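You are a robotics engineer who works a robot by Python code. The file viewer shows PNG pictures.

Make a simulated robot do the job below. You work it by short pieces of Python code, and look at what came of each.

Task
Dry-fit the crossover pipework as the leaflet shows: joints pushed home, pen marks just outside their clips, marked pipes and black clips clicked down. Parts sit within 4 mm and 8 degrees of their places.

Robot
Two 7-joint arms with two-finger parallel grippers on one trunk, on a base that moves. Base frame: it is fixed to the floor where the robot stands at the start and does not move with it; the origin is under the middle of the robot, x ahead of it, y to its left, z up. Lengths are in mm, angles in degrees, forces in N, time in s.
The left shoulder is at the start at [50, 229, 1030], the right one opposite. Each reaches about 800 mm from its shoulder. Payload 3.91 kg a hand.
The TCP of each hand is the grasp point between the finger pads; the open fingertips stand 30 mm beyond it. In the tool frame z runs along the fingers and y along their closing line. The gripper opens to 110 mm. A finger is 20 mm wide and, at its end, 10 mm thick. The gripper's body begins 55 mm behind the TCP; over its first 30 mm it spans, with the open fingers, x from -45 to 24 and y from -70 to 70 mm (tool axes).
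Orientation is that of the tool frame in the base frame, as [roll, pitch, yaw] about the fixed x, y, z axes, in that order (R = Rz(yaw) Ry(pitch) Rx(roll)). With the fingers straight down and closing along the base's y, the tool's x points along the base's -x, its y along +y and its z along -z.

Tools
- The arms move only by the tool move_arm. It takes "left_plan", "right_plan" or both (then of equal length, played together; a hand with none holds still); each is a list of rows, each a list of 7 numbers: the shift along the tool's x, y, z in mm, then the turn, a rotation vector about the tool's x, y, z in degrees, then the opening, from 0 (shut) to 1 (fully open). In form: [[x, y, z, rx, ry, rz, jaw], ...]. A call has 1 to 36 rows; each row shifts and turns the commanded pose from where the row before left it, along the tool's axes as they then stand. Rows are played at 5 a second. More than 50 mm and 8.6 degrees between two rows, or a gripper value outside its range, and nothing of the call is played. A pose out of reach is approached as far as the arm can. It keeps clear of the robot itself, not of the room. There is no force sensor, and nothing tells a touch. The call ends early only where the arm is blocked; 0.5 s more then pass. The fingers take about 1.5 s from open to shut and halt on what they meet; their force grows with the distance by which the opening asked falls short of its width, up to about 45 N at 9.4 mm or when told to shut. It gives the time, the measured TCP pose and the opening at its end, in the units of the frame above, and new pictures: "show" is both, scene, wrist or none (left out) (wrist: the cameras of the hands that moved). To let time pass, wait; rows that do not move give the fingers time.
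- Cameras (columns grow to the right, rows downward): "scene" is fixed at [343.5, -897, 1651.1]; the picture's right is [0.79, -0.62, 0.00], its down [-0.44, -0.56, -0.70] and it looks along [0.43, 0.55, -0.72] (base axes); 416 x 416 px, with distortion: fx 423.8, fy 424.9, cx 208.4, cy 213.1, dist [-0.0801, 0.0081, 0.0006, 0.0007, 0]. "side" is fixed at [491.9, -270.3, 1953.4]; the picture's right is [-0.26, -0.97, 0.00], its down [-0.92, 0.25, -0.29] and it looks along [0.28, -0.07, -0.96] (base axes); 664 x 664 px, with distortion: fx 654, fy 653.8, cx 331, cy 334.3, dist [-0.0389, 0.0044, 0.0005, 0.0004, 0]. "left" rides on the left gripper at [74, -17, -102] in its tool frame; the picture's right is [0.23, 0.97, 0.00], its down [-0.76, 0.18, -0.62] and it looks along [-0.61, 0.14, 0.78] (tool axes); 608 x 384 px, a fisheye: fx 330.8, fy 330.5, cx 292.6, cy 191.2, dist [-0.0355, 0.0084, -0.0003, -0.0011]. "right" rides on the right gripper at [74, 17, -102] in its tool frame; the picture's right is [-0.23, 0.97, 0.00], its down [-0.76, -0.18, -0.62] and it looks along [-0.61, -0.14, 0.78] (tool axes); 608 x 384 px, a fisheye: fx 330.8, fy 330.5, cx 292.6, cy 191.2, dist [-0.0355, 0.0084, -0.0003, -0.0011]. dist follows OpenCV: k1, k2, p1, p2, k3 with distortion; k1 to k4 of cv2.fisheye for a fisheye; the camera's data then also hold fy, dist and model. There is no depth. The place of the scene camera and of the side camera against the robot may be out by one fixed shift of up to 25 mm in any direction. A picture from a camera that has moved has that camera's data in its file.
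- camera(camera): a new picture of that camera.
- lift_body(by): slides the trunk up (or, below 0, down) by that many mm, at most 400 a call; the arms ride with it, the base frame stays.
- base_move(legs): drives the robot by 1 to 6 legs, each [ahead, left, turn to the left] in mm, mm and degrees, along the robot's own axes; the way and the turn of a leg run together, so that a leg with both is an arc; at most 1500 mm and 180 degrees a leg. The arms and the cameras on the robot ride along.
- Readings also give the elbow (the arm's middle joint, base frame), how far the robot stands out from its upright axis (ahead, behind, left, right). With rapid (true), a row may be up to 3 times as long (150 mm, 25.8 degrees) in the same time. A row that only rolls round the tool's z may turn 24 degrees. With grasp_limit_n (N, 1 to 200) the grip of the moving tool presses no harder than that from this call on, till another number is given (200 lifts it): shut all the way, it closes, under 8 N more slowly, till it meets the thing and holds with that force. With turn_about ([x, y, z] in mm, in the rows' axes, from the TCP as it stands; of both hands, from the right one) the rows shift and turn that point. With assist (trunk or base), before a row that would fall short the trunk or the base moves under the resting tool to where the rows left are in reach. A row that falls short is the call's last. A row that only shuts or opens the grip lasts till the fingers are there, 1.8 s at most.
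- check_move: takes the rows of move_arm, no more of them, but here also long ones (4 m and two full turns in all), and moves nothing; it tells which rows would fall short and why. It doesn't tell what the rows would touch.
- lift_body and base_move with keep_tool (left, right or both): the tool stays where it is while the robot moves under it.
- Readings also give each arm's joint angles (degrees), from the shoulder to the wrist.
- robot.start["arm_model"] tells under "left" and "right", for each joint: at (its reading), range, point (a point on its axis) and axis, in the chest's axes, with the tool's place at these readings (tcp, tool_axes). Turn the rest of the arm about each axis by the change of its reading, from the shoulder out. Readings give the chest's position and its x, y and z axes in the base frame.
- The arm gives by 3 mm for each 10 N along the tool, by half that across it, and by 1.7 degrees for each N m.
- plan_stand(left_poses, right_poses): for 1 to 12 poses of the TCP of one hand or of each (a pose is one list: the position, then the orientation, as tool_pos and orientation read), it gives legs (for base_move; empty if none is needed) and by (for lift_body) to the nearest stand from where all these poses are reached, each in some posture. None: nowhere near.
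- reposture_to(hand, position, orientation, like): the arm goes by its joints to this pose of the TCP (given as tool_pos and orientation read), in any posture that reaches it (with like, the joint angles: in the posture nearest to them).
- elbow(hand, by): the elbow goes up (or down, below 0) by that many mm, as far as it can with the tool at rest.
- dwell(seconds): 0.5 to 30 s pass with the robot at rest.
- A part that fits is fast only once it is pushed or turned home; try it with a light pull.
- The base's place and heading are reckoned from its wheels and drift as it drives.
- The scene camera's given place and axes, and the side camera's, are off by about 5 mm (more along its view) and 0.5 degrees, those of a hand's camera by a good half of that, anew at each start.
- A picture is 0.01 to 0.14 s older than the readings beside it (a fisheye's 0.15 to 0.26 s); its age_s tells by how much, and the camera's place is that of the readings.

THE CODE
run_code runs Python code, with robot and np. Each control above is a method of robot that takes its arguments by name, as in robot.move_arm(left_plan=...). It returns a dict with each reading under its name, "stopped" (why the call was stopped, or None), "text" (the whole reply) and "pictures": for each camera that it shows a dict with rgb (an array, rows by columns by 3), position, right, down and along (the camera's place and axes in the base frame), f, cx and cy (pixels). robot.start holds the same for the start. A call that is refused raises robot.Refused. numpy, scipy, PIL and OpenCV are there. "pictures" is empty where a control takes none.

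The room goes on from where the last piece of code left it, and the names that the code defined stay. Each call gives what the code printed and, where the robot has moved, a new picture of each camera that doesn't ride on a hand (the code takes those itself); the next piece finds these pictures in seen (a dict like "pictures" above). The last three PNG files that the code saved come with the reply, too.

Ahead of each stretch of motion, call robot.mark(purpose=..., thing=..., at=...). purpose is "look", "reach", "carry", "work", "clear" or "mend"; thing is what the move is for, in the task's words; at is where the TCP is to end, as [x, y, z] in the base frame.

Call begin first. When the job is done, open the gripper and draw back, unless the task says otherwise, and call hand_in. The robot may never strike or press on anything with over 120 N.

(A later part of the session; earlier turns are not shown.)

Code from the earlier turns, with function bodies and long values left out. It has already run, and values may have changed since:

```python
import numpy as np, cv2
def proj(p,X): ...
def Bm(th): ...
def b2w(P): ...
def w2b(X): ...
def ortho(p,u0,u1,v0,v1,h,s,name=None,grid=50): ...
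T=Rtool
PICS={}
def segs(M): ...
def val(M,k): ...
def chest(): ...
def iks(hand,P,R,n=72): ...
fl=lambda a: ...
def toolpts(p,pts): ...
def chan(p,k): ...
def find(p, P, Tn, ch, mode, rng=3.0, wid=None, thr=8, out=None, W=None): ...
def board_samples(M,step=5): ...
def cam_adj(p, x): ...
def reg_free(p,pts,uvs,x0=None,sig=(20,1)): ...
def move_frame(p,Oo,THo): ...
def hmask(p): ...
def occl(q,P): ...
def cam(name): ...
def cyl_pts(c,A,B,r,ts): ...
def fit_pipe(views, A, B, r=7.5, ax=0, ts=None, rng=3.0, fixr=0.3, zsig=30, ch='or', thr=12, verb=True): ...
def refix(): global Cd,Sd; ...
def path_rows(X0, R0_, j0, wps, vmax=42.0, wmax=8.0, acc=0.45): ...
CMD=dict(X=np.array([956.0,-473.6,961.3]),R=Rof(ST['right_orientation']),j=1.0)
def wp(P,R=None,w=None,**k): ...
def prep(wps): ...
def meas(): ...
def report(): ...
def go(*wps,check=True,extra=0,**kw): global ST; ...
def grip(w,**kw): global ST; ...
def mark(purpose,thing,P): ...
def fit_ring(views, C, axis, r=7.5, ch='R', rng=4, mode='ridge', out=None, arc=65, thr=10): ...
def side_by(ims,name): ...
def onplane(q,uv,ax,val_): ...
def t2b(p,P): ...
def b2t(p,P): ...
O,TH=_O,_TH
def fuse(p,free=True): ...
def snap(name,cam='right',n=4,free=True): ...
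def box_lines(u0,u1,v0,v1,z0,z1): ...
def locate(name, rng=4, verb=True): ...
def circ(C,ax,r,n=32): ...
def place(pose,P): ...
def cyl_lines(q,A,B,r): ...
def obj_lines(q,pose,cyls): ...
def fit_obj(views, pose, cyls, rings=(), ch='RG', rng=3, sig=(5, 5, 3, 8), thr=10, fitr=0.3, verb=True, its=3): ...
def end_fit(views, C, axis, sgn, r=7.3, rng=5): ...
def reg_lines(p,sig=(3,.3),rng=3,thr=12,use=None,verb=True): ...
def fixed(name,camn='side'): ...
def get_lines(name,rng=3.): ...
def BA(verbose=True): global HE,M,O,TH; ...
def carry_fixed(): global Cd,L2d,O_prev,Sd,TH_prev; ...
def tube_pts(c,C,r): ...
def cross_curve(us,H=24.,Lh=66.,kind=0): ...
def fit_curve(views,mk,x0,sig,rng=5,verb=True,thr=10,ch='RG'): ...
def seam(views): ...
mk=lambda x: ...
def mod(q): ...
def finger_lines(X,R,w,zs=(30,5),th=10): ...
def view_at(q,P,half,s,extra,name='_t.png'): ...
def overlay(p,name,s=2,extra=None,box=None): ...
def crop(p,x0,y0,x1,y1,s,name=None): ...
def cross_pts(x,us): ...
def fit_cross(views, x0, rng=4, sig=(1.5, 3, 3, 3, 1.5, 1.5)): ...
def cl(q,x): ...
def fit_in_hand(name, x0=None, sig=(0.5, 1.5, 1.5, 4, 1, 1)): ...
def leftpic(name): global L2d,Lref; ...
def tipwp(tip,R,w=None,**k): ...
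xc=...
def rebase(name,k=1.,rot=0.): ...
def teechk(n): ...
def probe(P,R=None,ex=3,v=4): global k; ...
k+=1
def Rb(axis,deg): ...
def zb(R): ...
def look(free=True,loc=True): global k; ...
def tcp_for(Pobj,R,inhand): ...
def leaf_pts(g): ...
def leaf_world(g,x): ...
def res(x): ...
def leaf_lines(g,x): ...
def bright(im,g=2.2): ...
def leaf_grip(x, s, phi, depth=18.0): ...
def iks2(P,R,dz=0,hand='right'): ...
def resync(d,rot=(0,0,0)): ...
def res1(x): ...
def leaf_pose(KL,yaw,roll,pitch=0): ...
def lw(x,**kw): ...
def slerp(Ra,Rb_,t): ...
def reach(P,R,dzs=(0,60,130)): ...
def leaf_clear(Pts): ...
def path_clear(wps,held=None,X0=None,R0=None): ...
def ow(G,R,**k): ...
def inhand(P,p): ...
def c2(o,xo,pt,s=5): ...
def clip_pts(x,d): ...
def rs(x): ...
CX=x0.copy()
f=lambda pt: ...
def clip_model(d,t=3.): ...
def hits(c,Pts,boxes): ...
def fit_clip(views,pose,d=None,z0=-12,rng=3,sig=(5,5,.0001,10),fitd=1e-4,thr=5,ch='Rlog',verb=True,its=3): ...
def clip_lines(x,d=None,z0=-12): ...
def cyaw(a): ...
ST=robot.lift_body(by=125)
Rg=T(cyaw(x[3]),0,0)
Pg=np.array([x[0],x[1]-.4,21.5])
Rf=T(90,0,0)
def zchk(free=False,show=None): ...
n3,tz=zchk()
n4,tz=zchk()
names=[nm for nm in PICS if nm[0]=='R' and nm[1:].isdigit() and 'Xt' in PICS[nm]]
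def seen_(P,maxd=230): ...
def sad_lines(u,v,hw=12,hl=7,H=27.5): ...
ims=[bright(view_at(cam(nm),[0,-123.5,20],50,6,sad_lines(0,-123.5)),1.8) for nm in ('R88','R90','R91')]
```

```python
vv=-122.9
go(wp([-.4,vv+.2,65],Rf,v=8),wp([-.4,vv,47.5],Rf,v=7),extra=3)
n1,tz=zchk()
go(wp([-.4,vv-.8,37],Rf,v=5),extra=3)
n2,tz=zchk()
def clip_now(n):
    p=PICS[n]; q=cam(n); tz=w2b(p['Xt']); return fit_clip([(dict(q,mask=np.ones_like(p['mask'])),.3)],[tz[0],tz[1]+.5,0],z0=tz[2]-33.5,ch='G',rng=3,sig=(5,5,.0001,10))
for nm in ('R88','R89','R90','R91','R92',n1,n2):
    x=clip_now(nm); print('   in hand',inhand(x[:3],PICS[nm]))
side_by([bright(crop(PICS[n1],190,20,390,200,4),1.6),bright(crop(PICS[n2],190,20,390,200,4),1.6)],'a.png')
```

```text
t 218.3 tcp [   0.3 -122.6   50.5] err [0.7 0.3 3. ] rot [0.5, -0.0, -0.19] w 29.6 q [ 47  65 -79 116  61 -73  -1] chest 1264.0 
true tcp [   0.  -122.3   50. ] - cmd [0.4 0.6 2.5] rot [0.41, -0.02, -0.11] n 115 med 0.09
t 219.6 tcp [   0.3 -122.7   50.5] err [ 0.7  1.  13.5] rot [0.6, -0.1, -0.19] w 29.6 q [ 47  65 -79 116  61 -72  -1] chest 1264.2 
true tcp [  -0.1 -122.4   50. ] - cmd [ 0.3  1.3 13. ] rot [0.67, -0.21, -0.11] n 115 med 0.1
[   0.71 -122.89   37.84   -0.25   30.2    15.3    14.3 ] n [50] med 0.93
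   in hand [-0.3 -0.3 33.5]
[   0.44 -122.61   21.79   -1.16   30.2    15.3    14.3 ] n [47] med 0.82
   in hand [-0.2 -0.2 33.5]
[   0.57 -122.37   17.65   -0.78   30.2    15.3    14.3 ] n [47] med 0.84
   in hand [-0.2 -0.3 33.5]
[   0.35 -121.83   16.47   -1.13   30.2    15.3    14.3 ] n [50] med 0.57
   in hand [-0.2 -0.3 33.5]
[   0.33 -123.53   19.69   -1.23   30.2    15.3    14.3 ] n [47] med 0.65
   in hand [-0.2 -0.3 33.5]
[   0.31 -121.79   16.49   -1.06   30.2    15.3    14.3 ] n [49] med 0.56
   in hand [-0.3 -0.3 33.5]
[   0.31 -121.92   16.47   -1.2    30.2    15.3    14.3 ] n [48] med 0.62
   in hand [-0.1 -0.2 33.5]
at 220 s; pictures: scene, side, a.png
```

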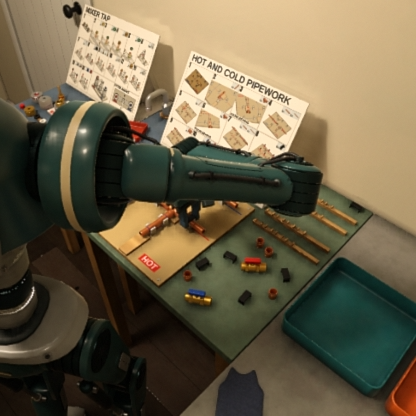

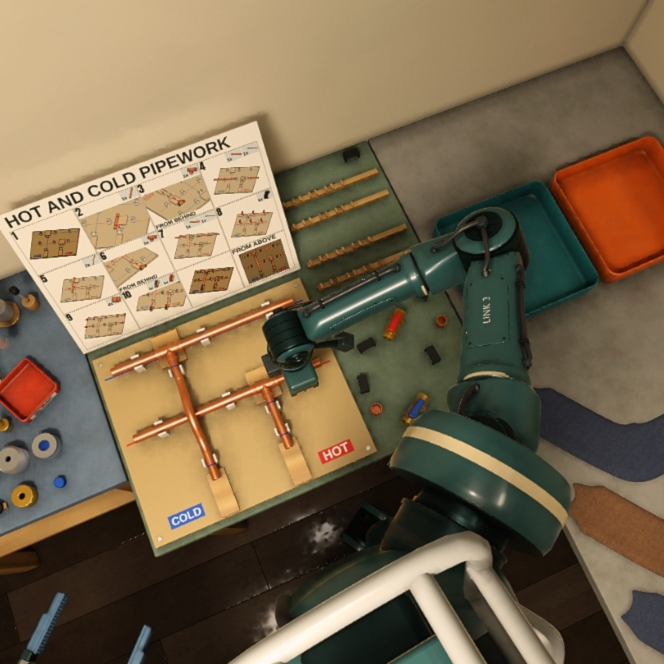

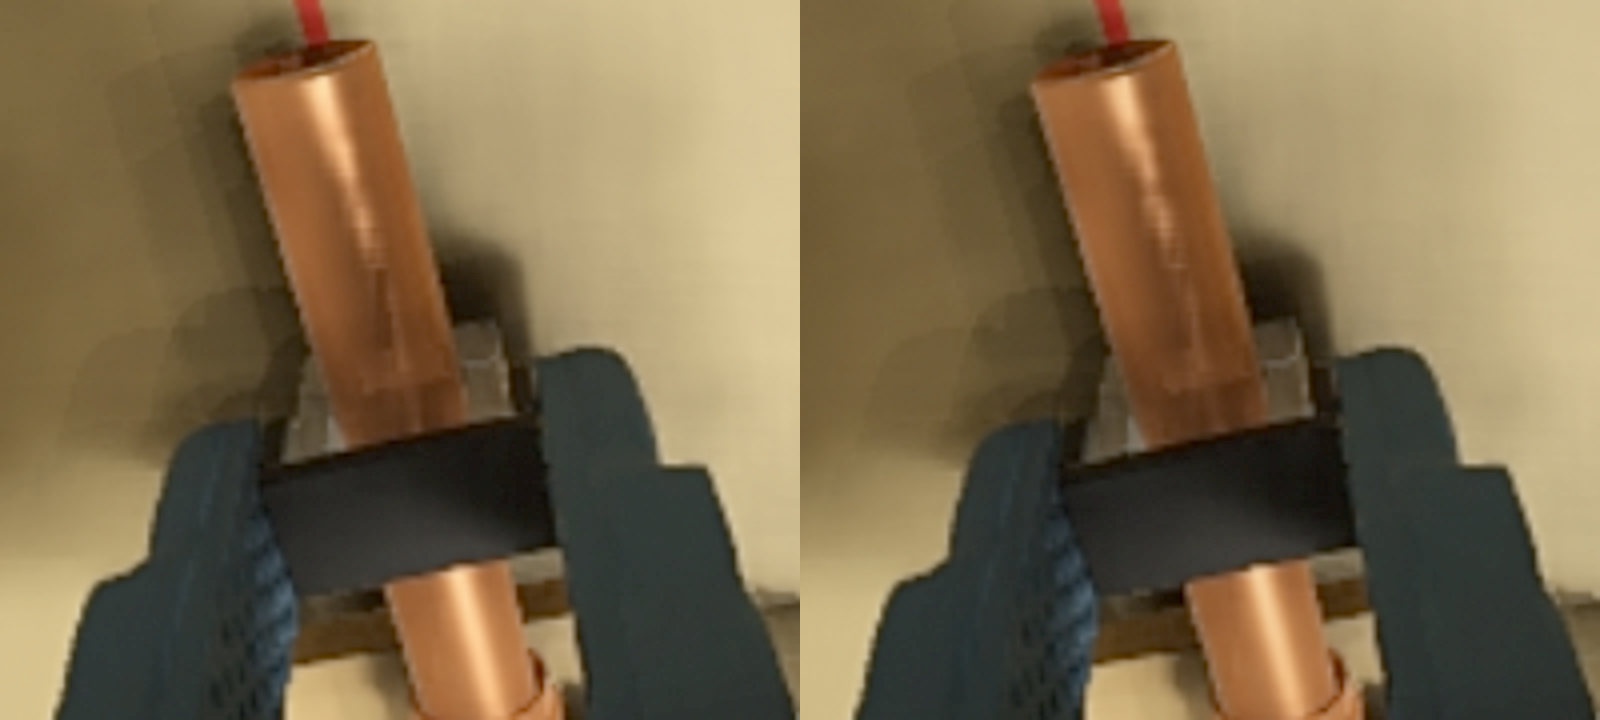

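```python
go(wp([-.4,-122.6,51.2],Rf,v=7),extra=3)
n1,tz=zchk(); x=clip_now(n1)
```

```text
t 220.9 tcp [   0.3 -122.7   50.5] err [ 0.7 -0.1 -0.7] rot [0.5, -0.0, -0.19] w 29.6 q [ 47  66 -79 117  61 -72  -1] chest 1263.5 
true tcp [   0.  -122.4   50. ] - cmd [ 0.4  0.2 -1.2] rot [0.58, 0.0, -0.15] n 115 med 0.1
[   0.31 -121.85   16.47   -1.25   30.2    15.3    14.3 ] n [52] med 0.65
at 221 s; pictures: scene, side
```

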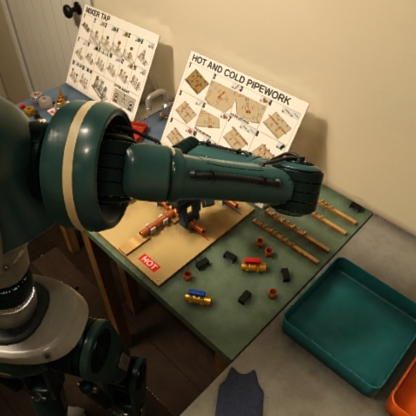

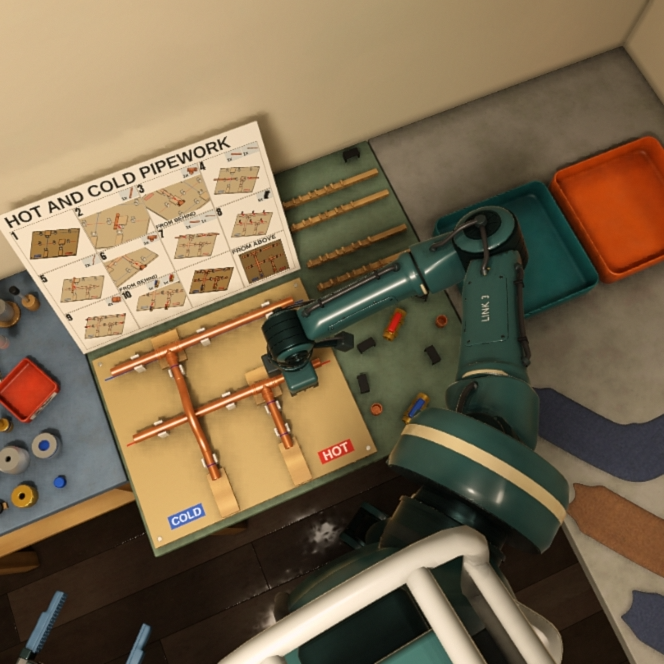

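```python
def clip_hover(i,via=(),lean=0,op=36,h=34):
    global Rg,Pg,xc,ihc
    c=CX[i]; Rg=T(cyaw(c[2]),0,-lean); 
    ihc=np.array([0,0,21.5+12-7.15]) if lean==0 else np.array([0,0,21.5])
    Pg=tcp_for([c[0],c[1],-12+7.15],Rg,ihc); zg=(Bm(TH).T@Rg)[:,2]
    mark('reach','black clip',Pg)
    W=list(via)+[wp(Pg-(h+28)*zg,Rg,op,b=22),wp(Pg-h*zg,Rg,op,v=25)]
    hh,_=path_clear(W); assert hh>15
    go(*W,extra=2)
    n=look(); q=cam(n); p=PICS[n]
    if 'Xt' not in p: p['Xt'],p['Rt']=p['X'],p['R']
    xc=fit_clip([(q,.3)],c,ch='G',rng=5)
    off=(p['Xt']-CMD['X'])@Bm(TH)
    Rg=T(cyaw(xc[3]),0,-lean); Pg=tcp_for([xc[0],xc[1],-12+7.15],Rg,ihc)-np.clip(off*.5,-.7,.7)
    return bright(overlay(q,None,3.5,clip_lines(xc[:4]),(170,20,410,220)),1.5)
go(wp([-.3,-122.5,49.9],Rf,v=4))
mark('clear','black clip',[0,-122.5,80])
grip(37)
im=clip_hover(1,via=[wp([-.3,-122.5,72],Rf,v=20,b=8),wp([0,-170,90],T(60,0,0),b=25)])
S33=fixed('S33'); side_by([im,ortho(S33,-60,190,-220,60,25,3)],'a.png')
```

```text
t 221.3 tcp [   0.3 -122.7   50.5] err [ 0.6 -0.2  0.6] rot [0.5, -0.0, -0.19] w 29.6 q [ 47  65 -79 117  61 -72  -1] chest 1263.6 
t 222.1 tcp [   0.4 -122.6   50.7] err [ 0.7 -0.1  0.8] rot [0.5, -0.0, -0.19] w 36.8 q [ 47  66 -79 117  61 -72  -1] chest 1263.6 
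rows 14 clear of leaflet: hand 161 held None
t 225.4 tcp [   2.1 -259.6   56.2] err [0.2 1.1 0.7] rot [0.41, -0.06, -0.11] w 36.8 q [ 35  90 -77 122  65 -56  69] chest 1263.6 
true tcp [   1.5 -260.4   55.2] - cmd [-0.4  0.3 -0.3] rot [0.3, -0.06, -0.09] n 24 med 0.06
[   1.38 -260.21  -12.    -83.17   30.2    15.3    14.3 ] n [46] med 0.64
at 225 s; pictures: scene, side, a.png
```

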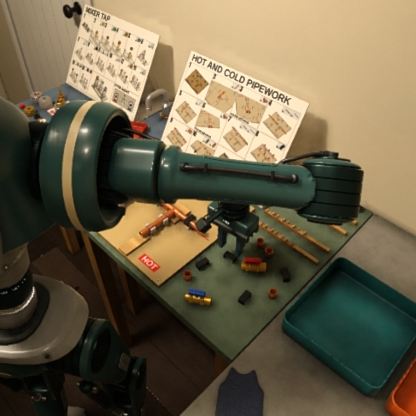

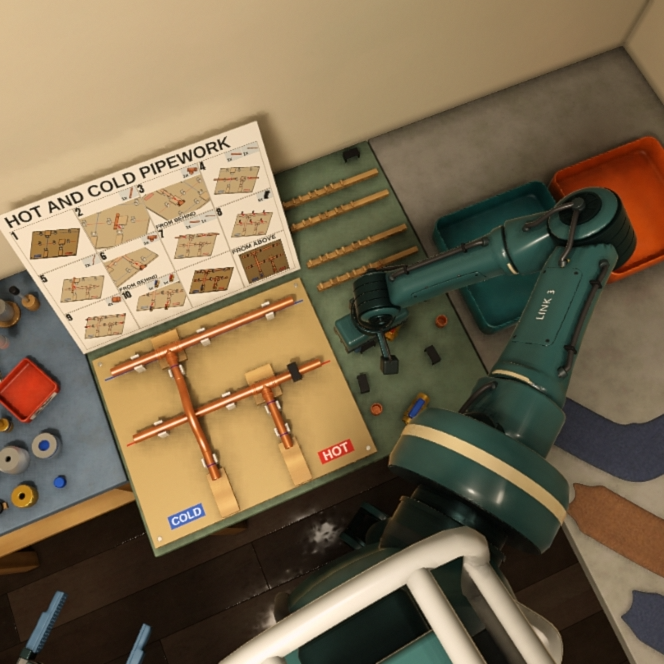

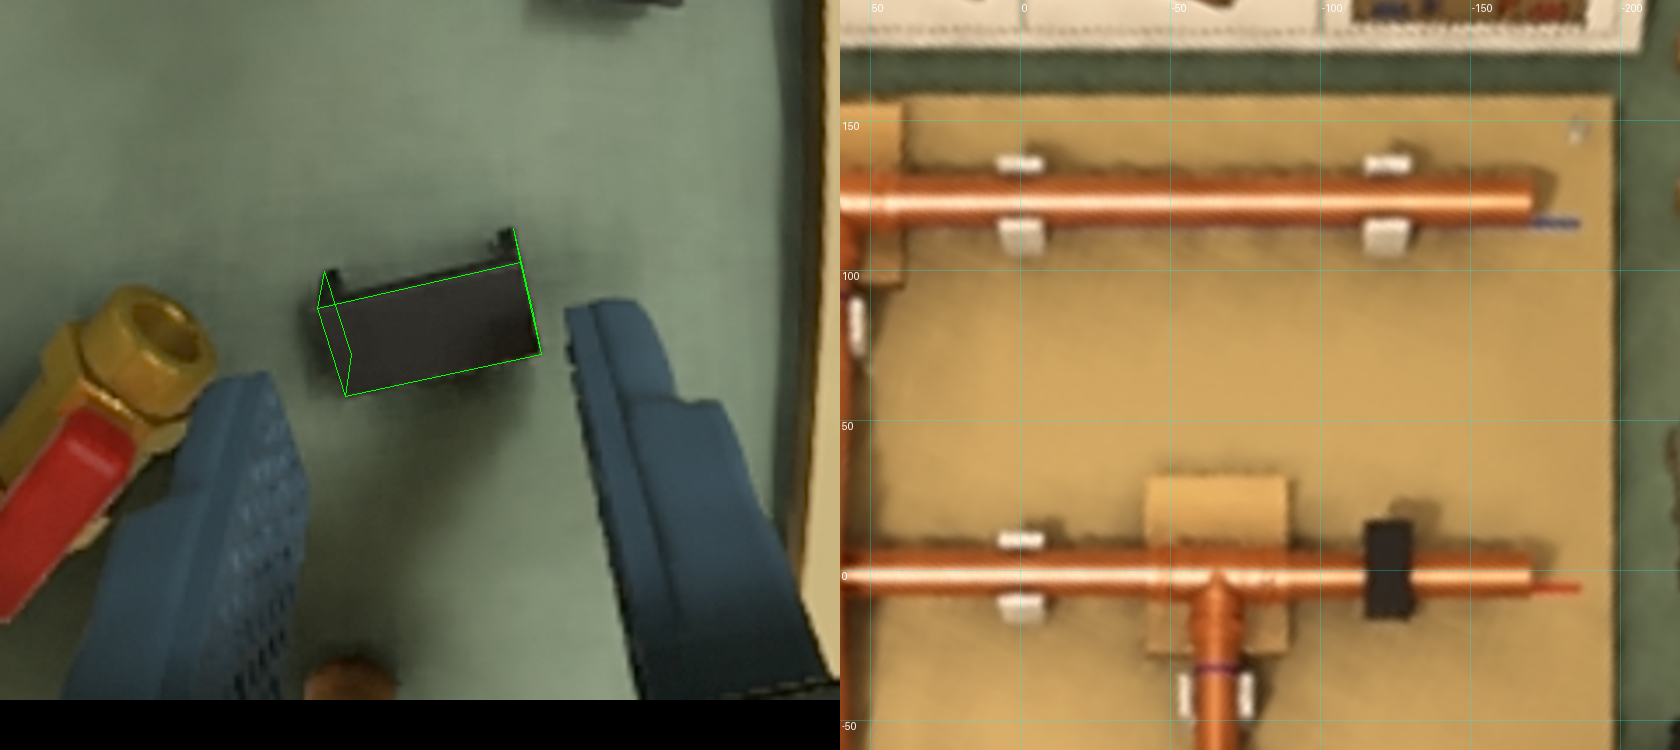

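```python
resync([0.1,0.2,0.1],[.25,-.05,-.1])
def clip_carry(u,v,via=(),lean=0,Rf_=None):
    global Rf,Pf,offh
    go(wp(Pg,Rg,v=14),extra=1); grip(0)
    Rf=T(90,0,-lean) if Rf_ is None else Rf_; Pf=tcp_for([u,v,16.5+7.15],Rf,ihc)
    mark('carry','black clip',Pf)
    W=[wp(Pg+[0,0,34],Rg,v=25,b=12)]+list(via)+[wp(Pf+[0,0,19],Rf,v=36)]
    hh,_=path_clear(W); assert hh>12
    go(*W,extra=2)
    n=look(); p=PICS[n]; q=cam(n); cz=w2b(p['Xt']+p['Rt']@ihc)
    x=fit_clip([(dict(q,mask=np.ones_like(p['mask'])),.3)],[cz[0],cz[1],0],z0=cz[2]-7.15,ch='G',rng=4)
    offh=(p['Xt']-CMD['X'])@Bm(TH); corr=np.array([u+.3-x[0],v-x[1],0]); print('corr',corr.round(2),'w',ST['right_grip_width'])
    assert np.abs(corr).max()<3
    Pf=Pf+corr
    return bright(overlay(q,None,4,clip_lines(x[:4]),(190,20,390,200)),1.5)
def clip_press(press=6.,pull=1.3):
    global zs
    mark('work','black clip, clicked down',Pf)
    go(wp(Pf+[0,0,4],Rf,v=7),wp(Pf+[0,-.3,-press],Rf,v=5),extra=2)
    n1,t1=zchk(); zs=t1[2]-offh[2]
    P=w2b(CMD['X']); go(wp([Pf[0],Pf[1],zs+pull],Rf,v=6),extra=2)
    n2,t2=zchk(); print('seat',t1.round(2),'under pull',t2.round(2),'rise',round(t2[2]-t1[2],2))
    return t2[2]-t1[2],n2
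im=clip_carry(0,0,via=[wp([0,-170,85],T(55,0,0),b=40),wp([0,-45,80],T(90,0,0),b=25)])
r,n2=clip_press()
side_by([im,bright(crop(PICS[n2],190,20,390,200,4),1.6)],'a.png')
```

```text
t 226.5 tcp [   1.  -259.9   20.8] err [-0.6  0.4 -0.8] rot [0.31, -0.06, 0.08] w 36.8 q [ 33  86 -79 117  61 -52  70] chest 1263.6 
t 227.1 tcp [   1.  -259.9   21. ] err [-0.6  0.4 -0.6] rot [0.31, -0.06, 0.08] w 29.7 q [ 33  86 -79 117  61 -52  70] chest 1263.6 
rows 15 clear of leaflet: hand 161 held None
t 230.6 tcp [-0.5  0.2 68.1] err [-0.5  0.2 -0.9] rot [0.4, -0.3, 0.11] w 29.7 q [ 56  44 -79 104  63 -83   5] chest 1264.0 
true tcp [-0.6  0.9 69.5] - cmd [-0.6  0.9  0.5] rot [0.19, -0.33, 0.25] n 68 med 0.04
[-0.2   2.44 36.03 -0.89 30.2  15.3  14.3 ] n [49] med 0.9
corr [ 0.5 -2.4  0. ] w 29.7
t 232.1 tcp [ 1.1 -0.7 49.5] err [0.6 2.  5.5] rot [0.5, -0.1, 0.11] w 29.7 q [ 54  43 -80 102  61 -80   4] chest 1266.7 
true tcp [-0.5 -0.5 49.6] - cmd [-1.   2.2  5.6] rot [0.43, -0.27, 0.14] n 63 med 0.03
t 233.0 tcp [ 1.2 -0.7 49.5] err [ 0.7  1.8 -0.8] rot [0.4, 0.0, 0.11] w 29.7 q [ 54  44 -80 102  62 -80   4] chest 1266.4 
true tcp [-0.4 -0.5 49.6] - cmd [-0.9  1.9 -0.8] rot [0.32, -0.09, 0.18] n 64 med 0.04
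seat [-0.5 -0.6 49.6] under pull [-0.4 -0.5 49.6] rise 0.0
at 233 s; pictures: scene, side, a.png
```

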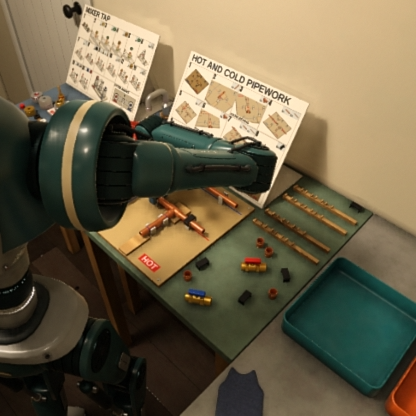

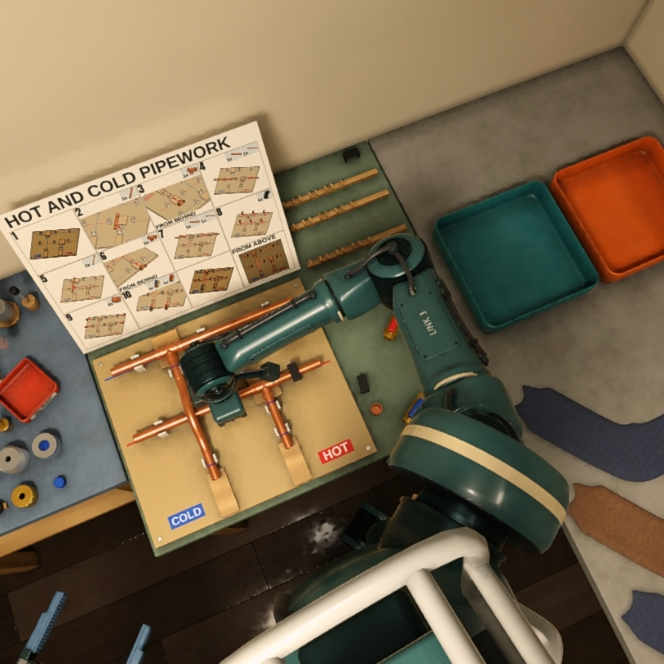

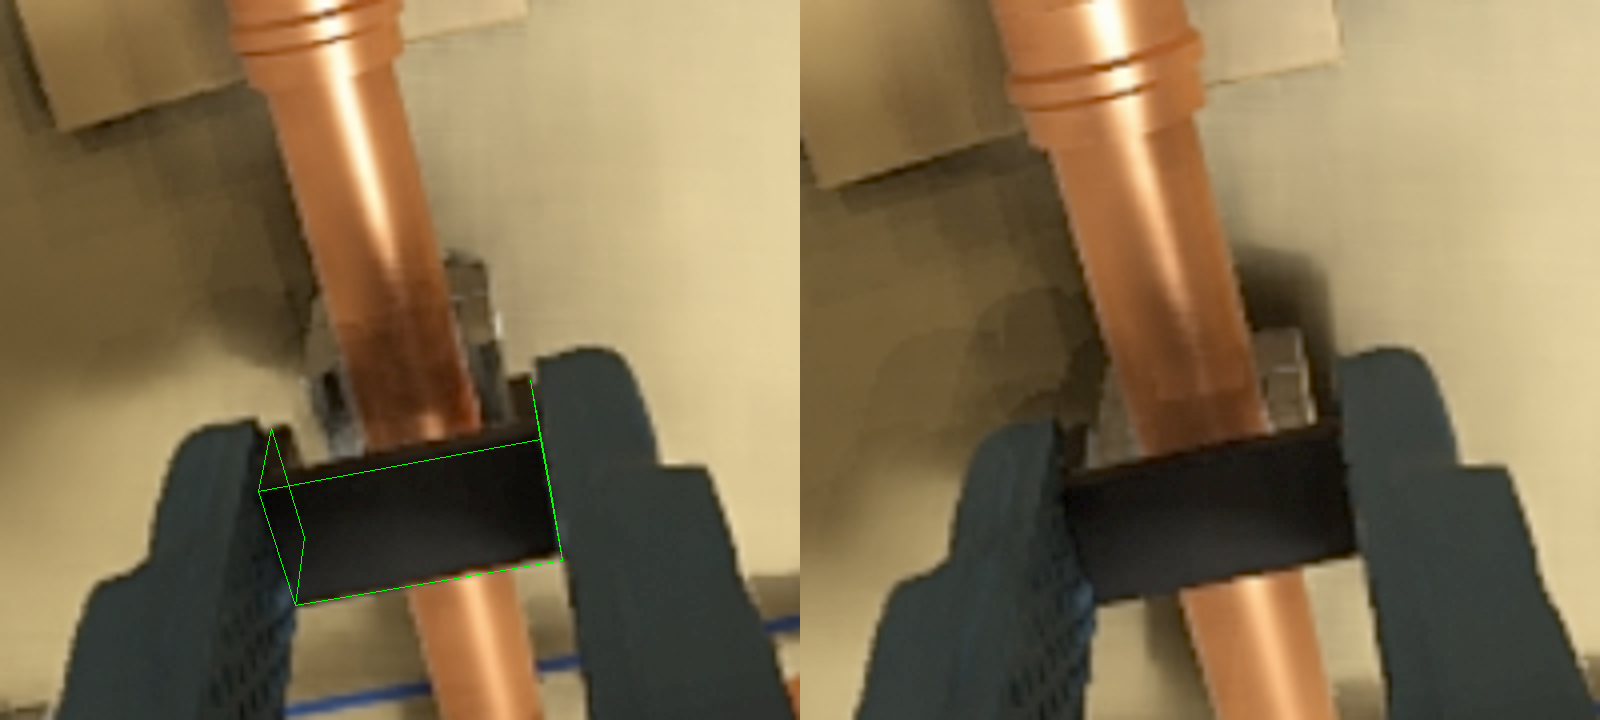

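```python
go(wp([0.2,-1.3,51.5],Rf,v=5),extra=2)
n2,t2=zchk(); x=clip_now(n2)
```

```text
t 233.7 tcp [ 1.2 -0.7 49.5] err [ 1.   0.6 -2. ] rot [0.4, 0.2, 0.21] w 29.7 q [ 54  43 -80 102  62 -80   4] chest 1264.2 
true tcp [-0.4 -0.5 49.6] - cmd [-0.6  0.8 -1.9] rot [0.23, -0.07, 0.15] n 63 med 0.05
[-0.04  1.04 16.11 -1.16 30.2  15.3  14.3 ] n [46] med 0.75
at 234 s; pictures: scene, side
```

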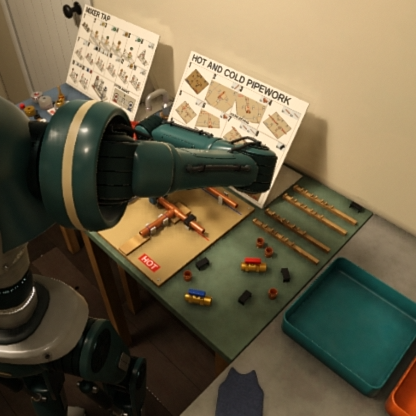

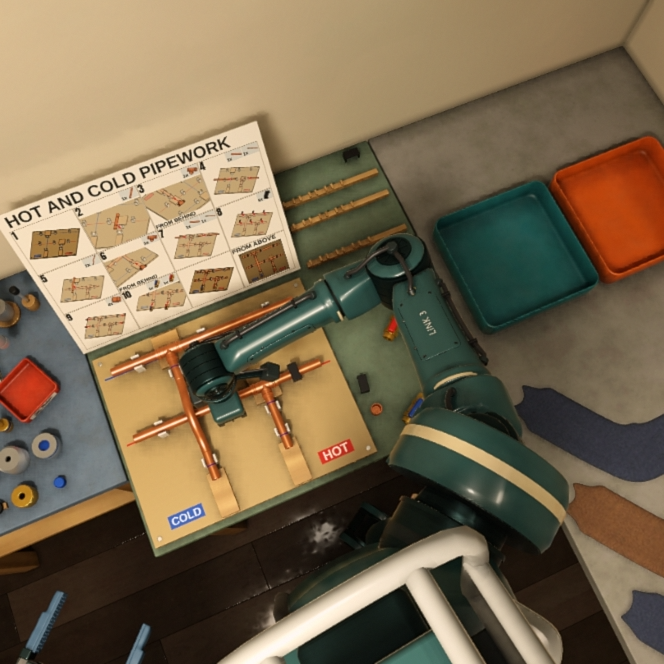

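```python
def clip_release():
    P=w2b(CMD['X']); mark('clear','black clip',P+[0,0,25]); grip(37); return wp(P+[0,0,24],CMD['R'],v=20,b=9)
CX[3]=[-60.5,-226.3,-10.3]; CX[4]=[-61.5,-361,4.3]
up=clip_release()
im=clip_hover(3,via=[up,wp([-35,-110,84],T(86,0,0),b=40)],h=32)
im.save('a.png')
```

```text
t 234.3 tcp [-0.2 -2.6 52.6] err [-0.4 -1.3  1.1] rot [0.3, 0.1, 0.11] w 36.8 q [ 54  44 -80 102  62 -81   4] chest 1264.4 
rows 9 clear of leaflet: hand 161 held None
t 236.6 tcp [ -61.1 -224.2   53.8] err [-0.6  2.1  0.3] rot [-0.06, 0.21, 0.11] w 36.8 q [ 37  85 -83 132  53 -61  12] chest 1264.3 
true tcp [ -60.2 -224.5   52.9] - cmd [ 0.3  1.8 -0.6] rot [-0.06, 0.17, 0.02] n 63 med 0.08
[ -60.83 -225.96  -12.    -10.44   30.2    15.3    14.3 ] n [56] med 0.63
at 237 s; pictures: scene, side, a.png
```

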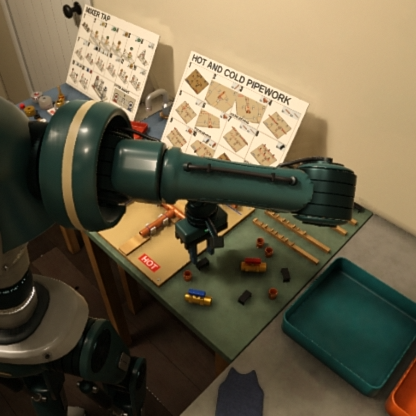

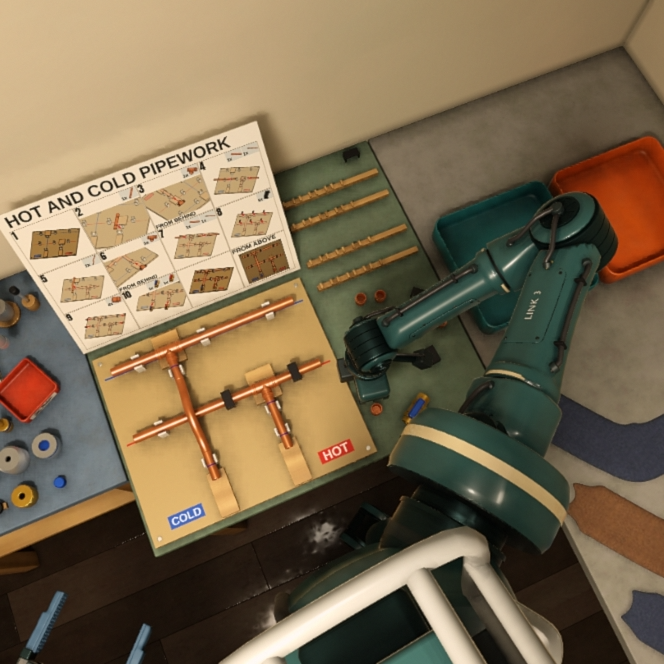

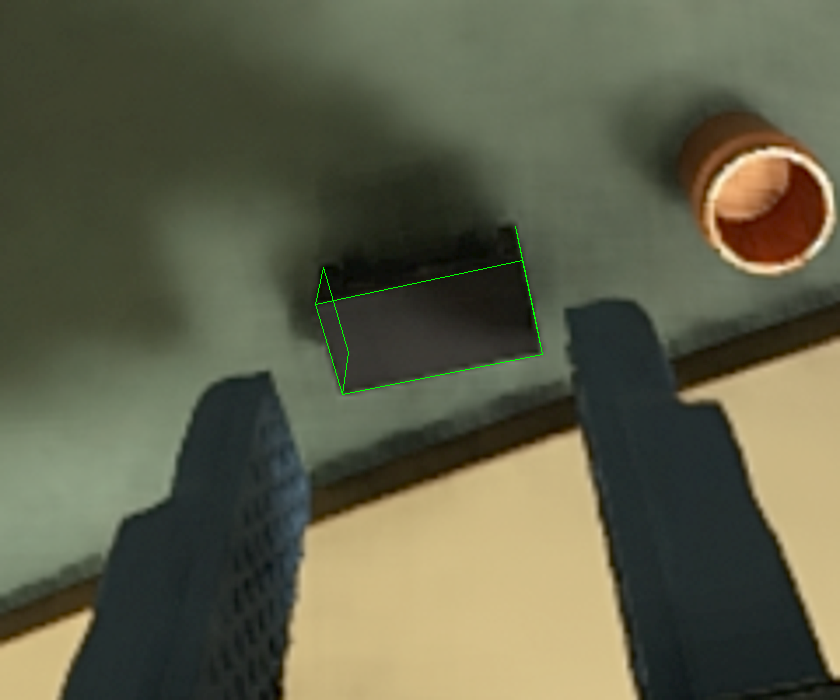

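```python
def clip_press(press=6.,pull=1.8):
    global zs
    mark('work','black clip, clicked down',Pf)
    go(wp(Pf+[0,0,4],Rf,v=7),wp(Pf+[0,0,-press],Rf,v=5),extra=2)
    n1,t1=zchk(); lat=(t1[:2]-offh[:2]*.5+Pf[:2])/2
    go(wp([lat[0],lat[1],t1[2]+pull],Rf,v=6),extra=2)
    n2,t2=zchk(); print('seat',t1.round(2),'under pull',t2.round(2),'rise',round(t2[2]-t1[2],2))
    return t2[2]-t1[2],n2
im=clip_carry(0,122.3,via=[wp([-45,-130,88],T(86,0,0),b=40),wp([-5,45,104],T(90,0,0),b=25),wp([0,120,100],T(90,0,0),b=16)])
r,n2=clip_press()
side_by([im,bright(crop(PICS[n2],190,20,390,200,4),1.6)],'a.png')
```

```text
t 237.8 tcp [ -60.  -226.3   21.9] err [0.9 0.4 0.2] rot [-0.06, 0.21, 0.26] w 36.8 q [ 34  82 -84 127  49 -58  13] chest 1264.3 
t 238.6 tcp [ -60.2 -226.2   21.7] err [ 0.8  0.5 -0. ] rot [-0.06, 0.21, 0.26] w 29.8 q [ 34  82 -84 127  49 -58  13] chest 1264.3 
rows 13 clear of leaflet: hand 164 held None
t 241.9 tcp [ -0.6 123.2  68.1] err [-0.6  0.9 -0.9] rot [0.1, -0.2, 0.01] w 29.8 q [ 61  22 -79  81  63 -85   3] chest 1263.8 
true tcp [ -0.7 123.1  68.8] - cmd [-0.7  0.8 -0.2] rot [0.21, -0.14, 0.13] n 111 med 0.07
[ -0.58 123.12  35.3   -0.98  30.2   15.3   14.3 ] n [46] med 0.94
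corr [ 0.9 -0.8  0. ] w 29.8
t 243.4 tcp [ -0.6 122.4  50.5] err [-1.5  1.   6.5] rot [0.2, -0.1, 0.01] w 29.8 q [ 59  21 -80  78  62 -83   2] chest 1264.6 
true tcp [  0.  122.8  49.9] - cmd [-0.9  1.3  5.9] rot [0.32, -0.03, 0.12] n 90 med 0.07
t 244.3 tcp [ -0.6 122.4  50.5] err [-1.3  0.5 -1.2] rot [0.1, 0.1, 0.11] w 29.8 q [ 59  21 -80  79  62 -83   2] chest 1264.3 
true tcp [  0.1 122.9  49.9] - cmd [-0.6  1.  -1.8] rot [0.21, 0.08, 0.14] n 88 med 0.07
seat [  0.  122.8  49.9] under pull [  0.1 122.9  49.9] rise -0.0
at 244 s; pictures: scene, side, a.png
```

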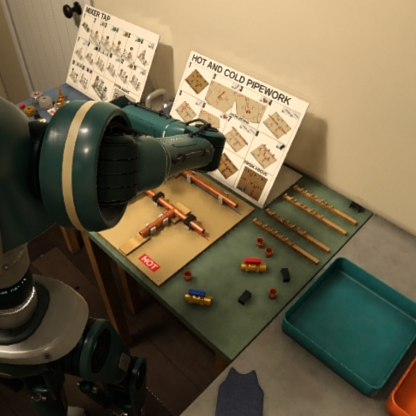

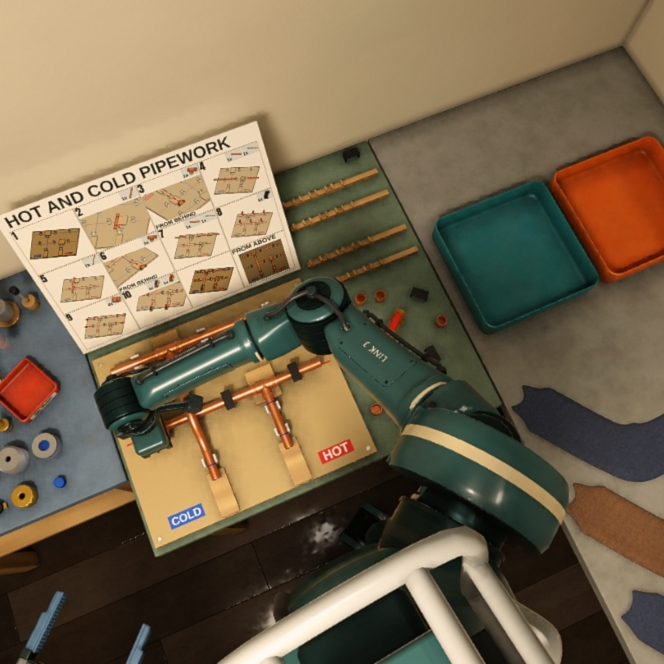

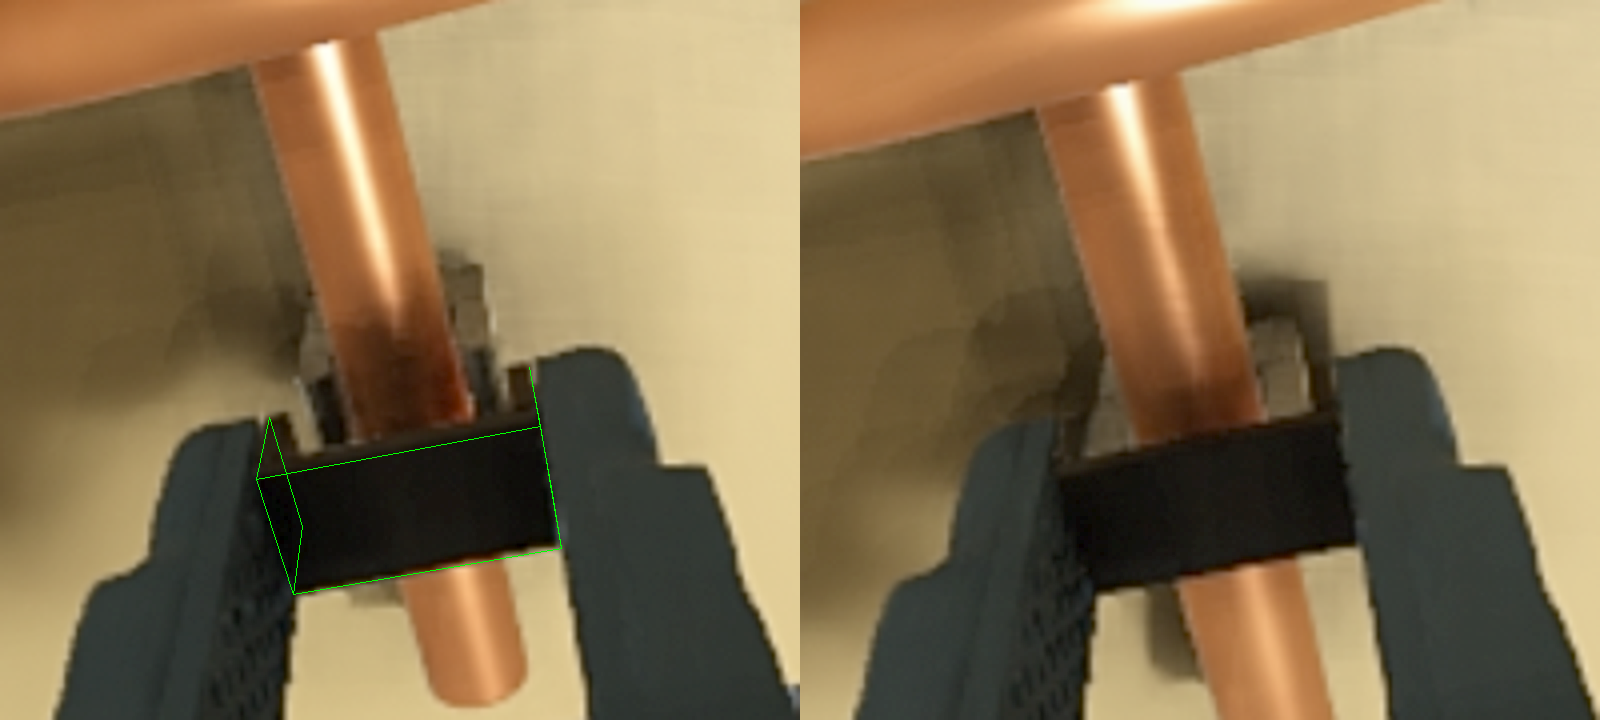

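```python
up=clip_release()
im0=clip_hover(4,via=[wp([0,121,98],CMD['R'],v=25,b=16),wp([-5,30,102],T(90,0,0),b=40),wp([-35,-230,88],T(92,0,0),b=50)],h=32)
assert np.hypot(*(xc[:2]-CX[4][:2]))<3
im=clip_carry(124.3,0.3,via=[wp([-10,-270,92],T(92,0,0),b=40),wp([115,-35,84],T(90,0,0),b=25)])
r,n2=clip_press()
side_by([im0.resize((600,500)),im.resize((555,500)),bright(crop(PICS[n2],190,20,390,200,2.78),1.6)],'a.png')
```

```text
t 245.1 tcp [ -0.4 121.7  52.2] err [-1.  -0.3  0.5] rot [0.1, 0.1, 0.01] w 36.9 q [ 59  21 -80  79  62 -83   2] chest 1263.9 
rows 16 clear of leaflet: hand 161 held None
t 248.8 tcp [ -61.7 -361.6   52.9] err [-0.2 -0.6 -0.6] rot [0.28, 0.22, 0.01] w 36.9 q [ 35 107 -95 128  58 -36 -23] chest 1262.3 
few lines 0
[ -61.52 -361.12  -12.      4.65   30.2    15.3    14.3 ] n [58] med 0.74
t 250.0 tcp [ -62.  -361.    20.8] err [-0.5  0.1 -0.7] rot [0.01, -0.1, 0.16] w 36.9 q [ 34 101 -98 124  52 -35 -17] chest 1262.3 
t 250.6 tcp [ -62.1 -361.1   20.8] err [-0.6 -0.  -0.7] rot [0.01, -0.1, 0.16] w 29.5 q [ 34 101 -98 124  52 -35 -17] chest 1262.3 
rows 13 clear of leaflet: hand 56 held None
t 253.7 tcp [124.7   0.6  69.7] err [0.4 0.3 0.7] rot [0.3, -0.1, 0.21] w 29.5 q [ 61  41 -76  78  70 -80 -18] chest 1264.9 
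true tcp [125.1   0.6  68.8] - cmd [ 0.8  0.3 -0.2] rot [0.24, -0.08, 0.16] n 77 med 0.07
[125.35   0.57  35.32  -1.03  30.2   15.3   14.3 ] n [51] med 0.56
corr [-0.8 -0.3  0. ] w 29.5
t 255.2 tcp [124.1   1.6  50.4] err [0.6 1.6 6.4] rot [0.2, -0.2, 0.01] w 29.5 q [ 59  39 -77  76  68 -78 -19] chest 1265.8 
true tcp [125.1   1.2  49.3] - cmd [1.6 1.2 5.3] rot [0.25, -0.32, 0.14] n 49 med 0.1
t 256.1 tcp [124.2   1.6  50.4] err [ 0.1  1.  -0.6] rot [0.1, -0.1, 0.11] w 29.5 q [ 59  40 -77  76  69 -78 -19] chest 1265.2 
true tcp [125.1   1.2  49.2] - cmd [ 1.   0.7 -1.9] rot [0.2, -0.1, 0.19] n 51 med 0.1
seat [125.1   1.2  49.3] under pull [125.2   1.2  49.2] rise -0.05
at 256 s; pictures: scene, side, a.png
```

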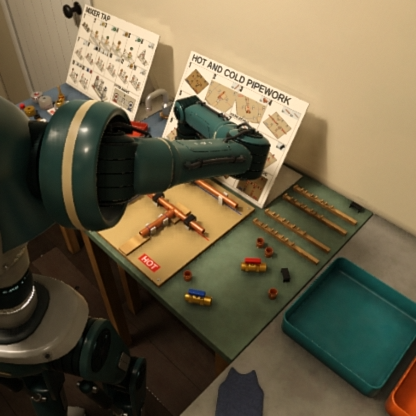

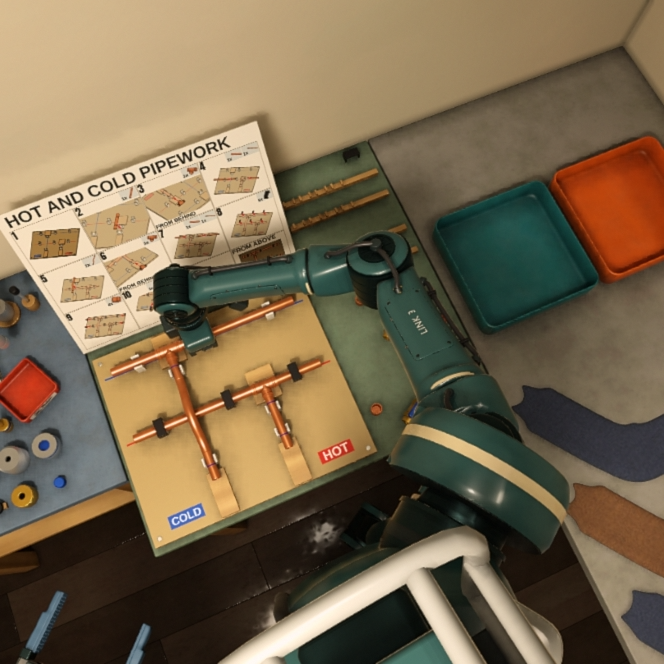

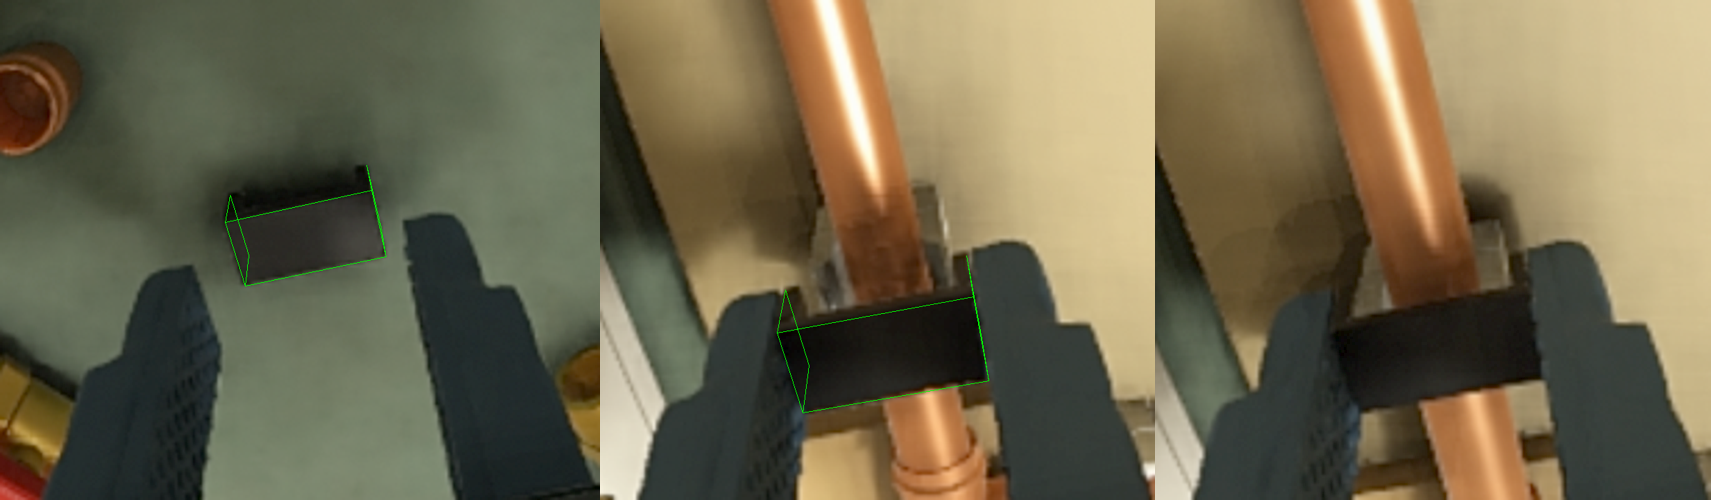

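```python
up=clip_release()
im0=clip_hover(2,via=[up,wp([100,-170,92],T(108,0,0),b=60)],h=32)
assert np.hypot(*(xc[:2]-CX[2][:2]))<3.5
im=clip_carry(124.6,-121.7,via=[wp([75,-310,88],T(122,0,0),b=40),wp([118,-150,84],T(92,0,0),b=22)])
r,n2=clip_press()
side_by([im0.resize((600,500)),im.resize((555,500)),bright(crop(PICS[n2],190,20,390,200,2.78),1.6)],'a.png')
```

```text
t 256.7 tcp [123.9   1.5  51.3] err [-0.2  1.   0.3] rot [0.1, -0.1, 0.11] w 36.9 q [ 59  39 -77  76  69 -78 -18] chest 1265.4 
rows 13 clear of leaflet: hand 52 held None
t 259.9 tcp [  51.9 -390.7   51.8] err [-0.1  0.4 -1.7] rot [0.21, 0.08, 0.01] w 36.9 q [ 41 101 -88 106  86 -43 -95] chest 1261.0 
true tcp [  51.3 -391.1   52.7] - cmd [-0.8  0.  -0.8] rot [0.09, 0.15, 0.01] n 31 med 0.04
[  51.49 -389.65  -12.     48.08   30.2    15.3    14.3 ] n [58] med 0.9
t 261.1 tcp [  51.  -388.4   20.4] err [-0.9  1.2 -1.4] rot [0.13, 0.15, 0.13] w 36.9 q [ 39  97 -90 102  84 -40 -94] chest 1261.0 
t 261.7 tcp [  51.3 -388.8   20.4] err [-0.6  0.9 -1.4] rot [0.13, 0.15, 0.13] w 29.6 q [ 39  97 -90 102  84 -40 -94] chest 1261.0 
rows 10 clear of leaflet: hand 56 held None
t 264.2 tcp [ 123.2 -121.3   69.9] err [-1.4  0.4  0.9] rot [0.3, 0.1, 0.31] w 29.6 q [ 56  61 -76  93  73 -74 -23] chest 1264.4 
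true tcp [ 124.3 -121.5   69.1] - cmd [-0.3  0.2  0.1] rot [0.27, 0.15, 0.22] n 20 med 0.07
[ 124.52 -121.26   35.65   -0.37   30.2    15.3    14.3 ] n [55] med 0.44
corr [ 0.4 -0.4  0. ] w 29.6
t 265.7 tcp [ 125.1 -122.7   50.1] err [ 0.1 -0.5  6.1] rot [0.1, 0.0, 0.21] w 29.6 q [ 54  60 -77  90  72 -72 -23] chest 1263.8 
true tcp [ 125.2 -121.7   49.8] - cmd [0.2 0.5 5.8] rot [0.1, -0.04, 0.19] n 15 med 0.09
t 266.6 tcp [ 125.1 -122.7   50.1] err [-0.1 -0.7 -1.5] rot [0.1, -0.1, 0.11] w 29.6 q [ 54  60 -77  91  72 -72 -23] chest 1264.6 
true tcp [ 125.1 -121.4   50. ] - cmd [-0.   0.6 -1.6] rot [0.15, -0.03, 0.22] n 16 med 0.08
seat [ 125.2 -121.7   49.8] under pull [ 125.1 -121.4   50. ] rise 0.22
at 267 s; pictures: scene, side, a.png
```

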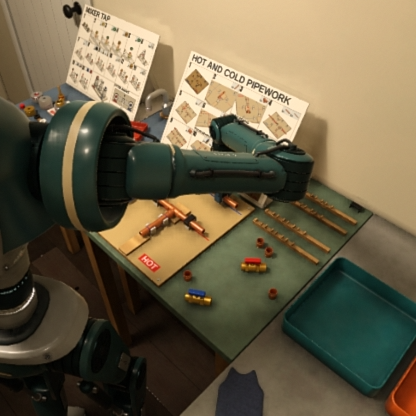

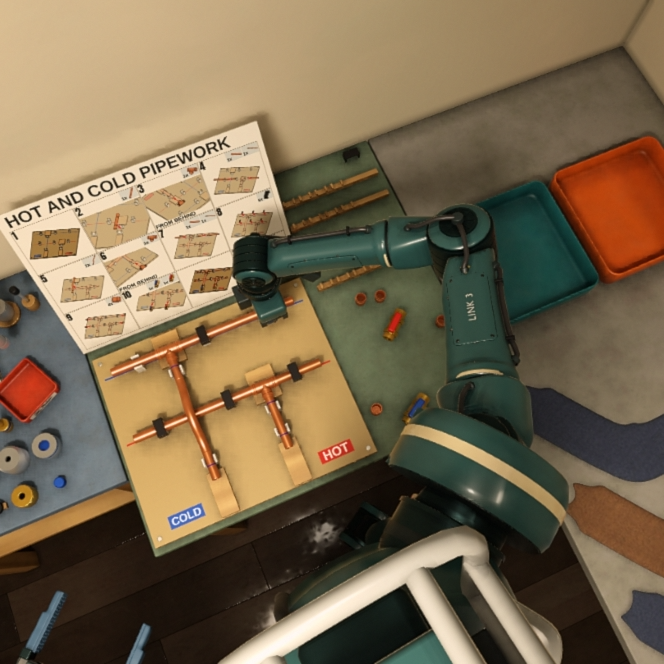

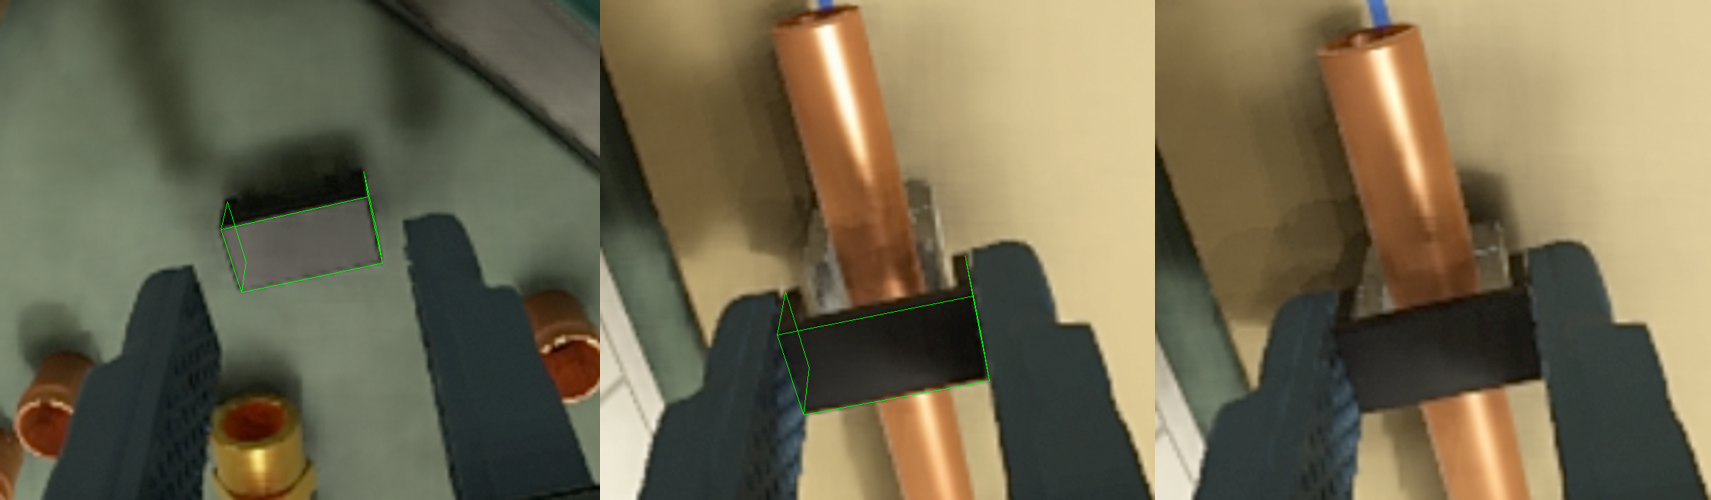

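```python
CX[5]=[370,-394.2,90.1]; LE=36; th=np.radians(LE)
tipc=np.array([-6+10*np.cos(th),-10.3+10*np.sin(th)]); d=np.array([0,-4.85])-tipc
ihc=np.array([d@[-np.cos(th),-np.sin(th)],0,30+d@[np.sin(th),-np.cos(th)]]); print(ihc)
Rg=T(0,0,-LE); Pg=tcp_for([370,-394.2,-4.85],Rg,ihc); zg=(Bm(TH).T@Rg)[:,2]; print(Pg)
up=clip_release()
W=[up,wp([120,-240,95],T(55,0,-15),b=40),wp([200,-370,92],T(12,0,-30),b=40),wp(Pg+[-24,0,30],Rg,37,v=30)]
hh,_=path_clear(W); assert hh>15
mark('reach','black clip',Pg)
go(*W,extra=3)
n=look(loc=False); q=cam(n); p=PICS[n]
xc=fit_clip([(q,.3)],CX[5],ch='G',rng=5)
ln=clip_lines(xc[:4])+[np.linspace([392,-440,-12],[392,-340,-12],20)]
bright(overlay(q,None,4,ln,(150,20,430,240)),1.7).save('a.png')
```

```text
[ 1.9  0.  29.1]
[ 354.5 -394.2   19.8]
t 267.2 tcp [ 124.2 -121.5   51.5] err [-0.9  0.4 -0.1] rot [0.2, -0.1, 0.11] w 37.1 q [ 54  60 -77  91  72 -72 -23] chest 1264.7 
rows 18 clear of leaflet: hand 51 held None
t 271.5 tcp [ 330.6 -393.7   49.3] err [ 0.1  0.5 -0.5] rot [0.08, 0.2, 0.17] w 37.1 q [ 45  72 -77  54  78 -24  29] chest 1266.4 
[ 373.52 -393.63  -12.     89.87   30.2    15.3    14.3 ] n [57] med 0.62
at 272 s; pictures: scene, side, a.png
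```

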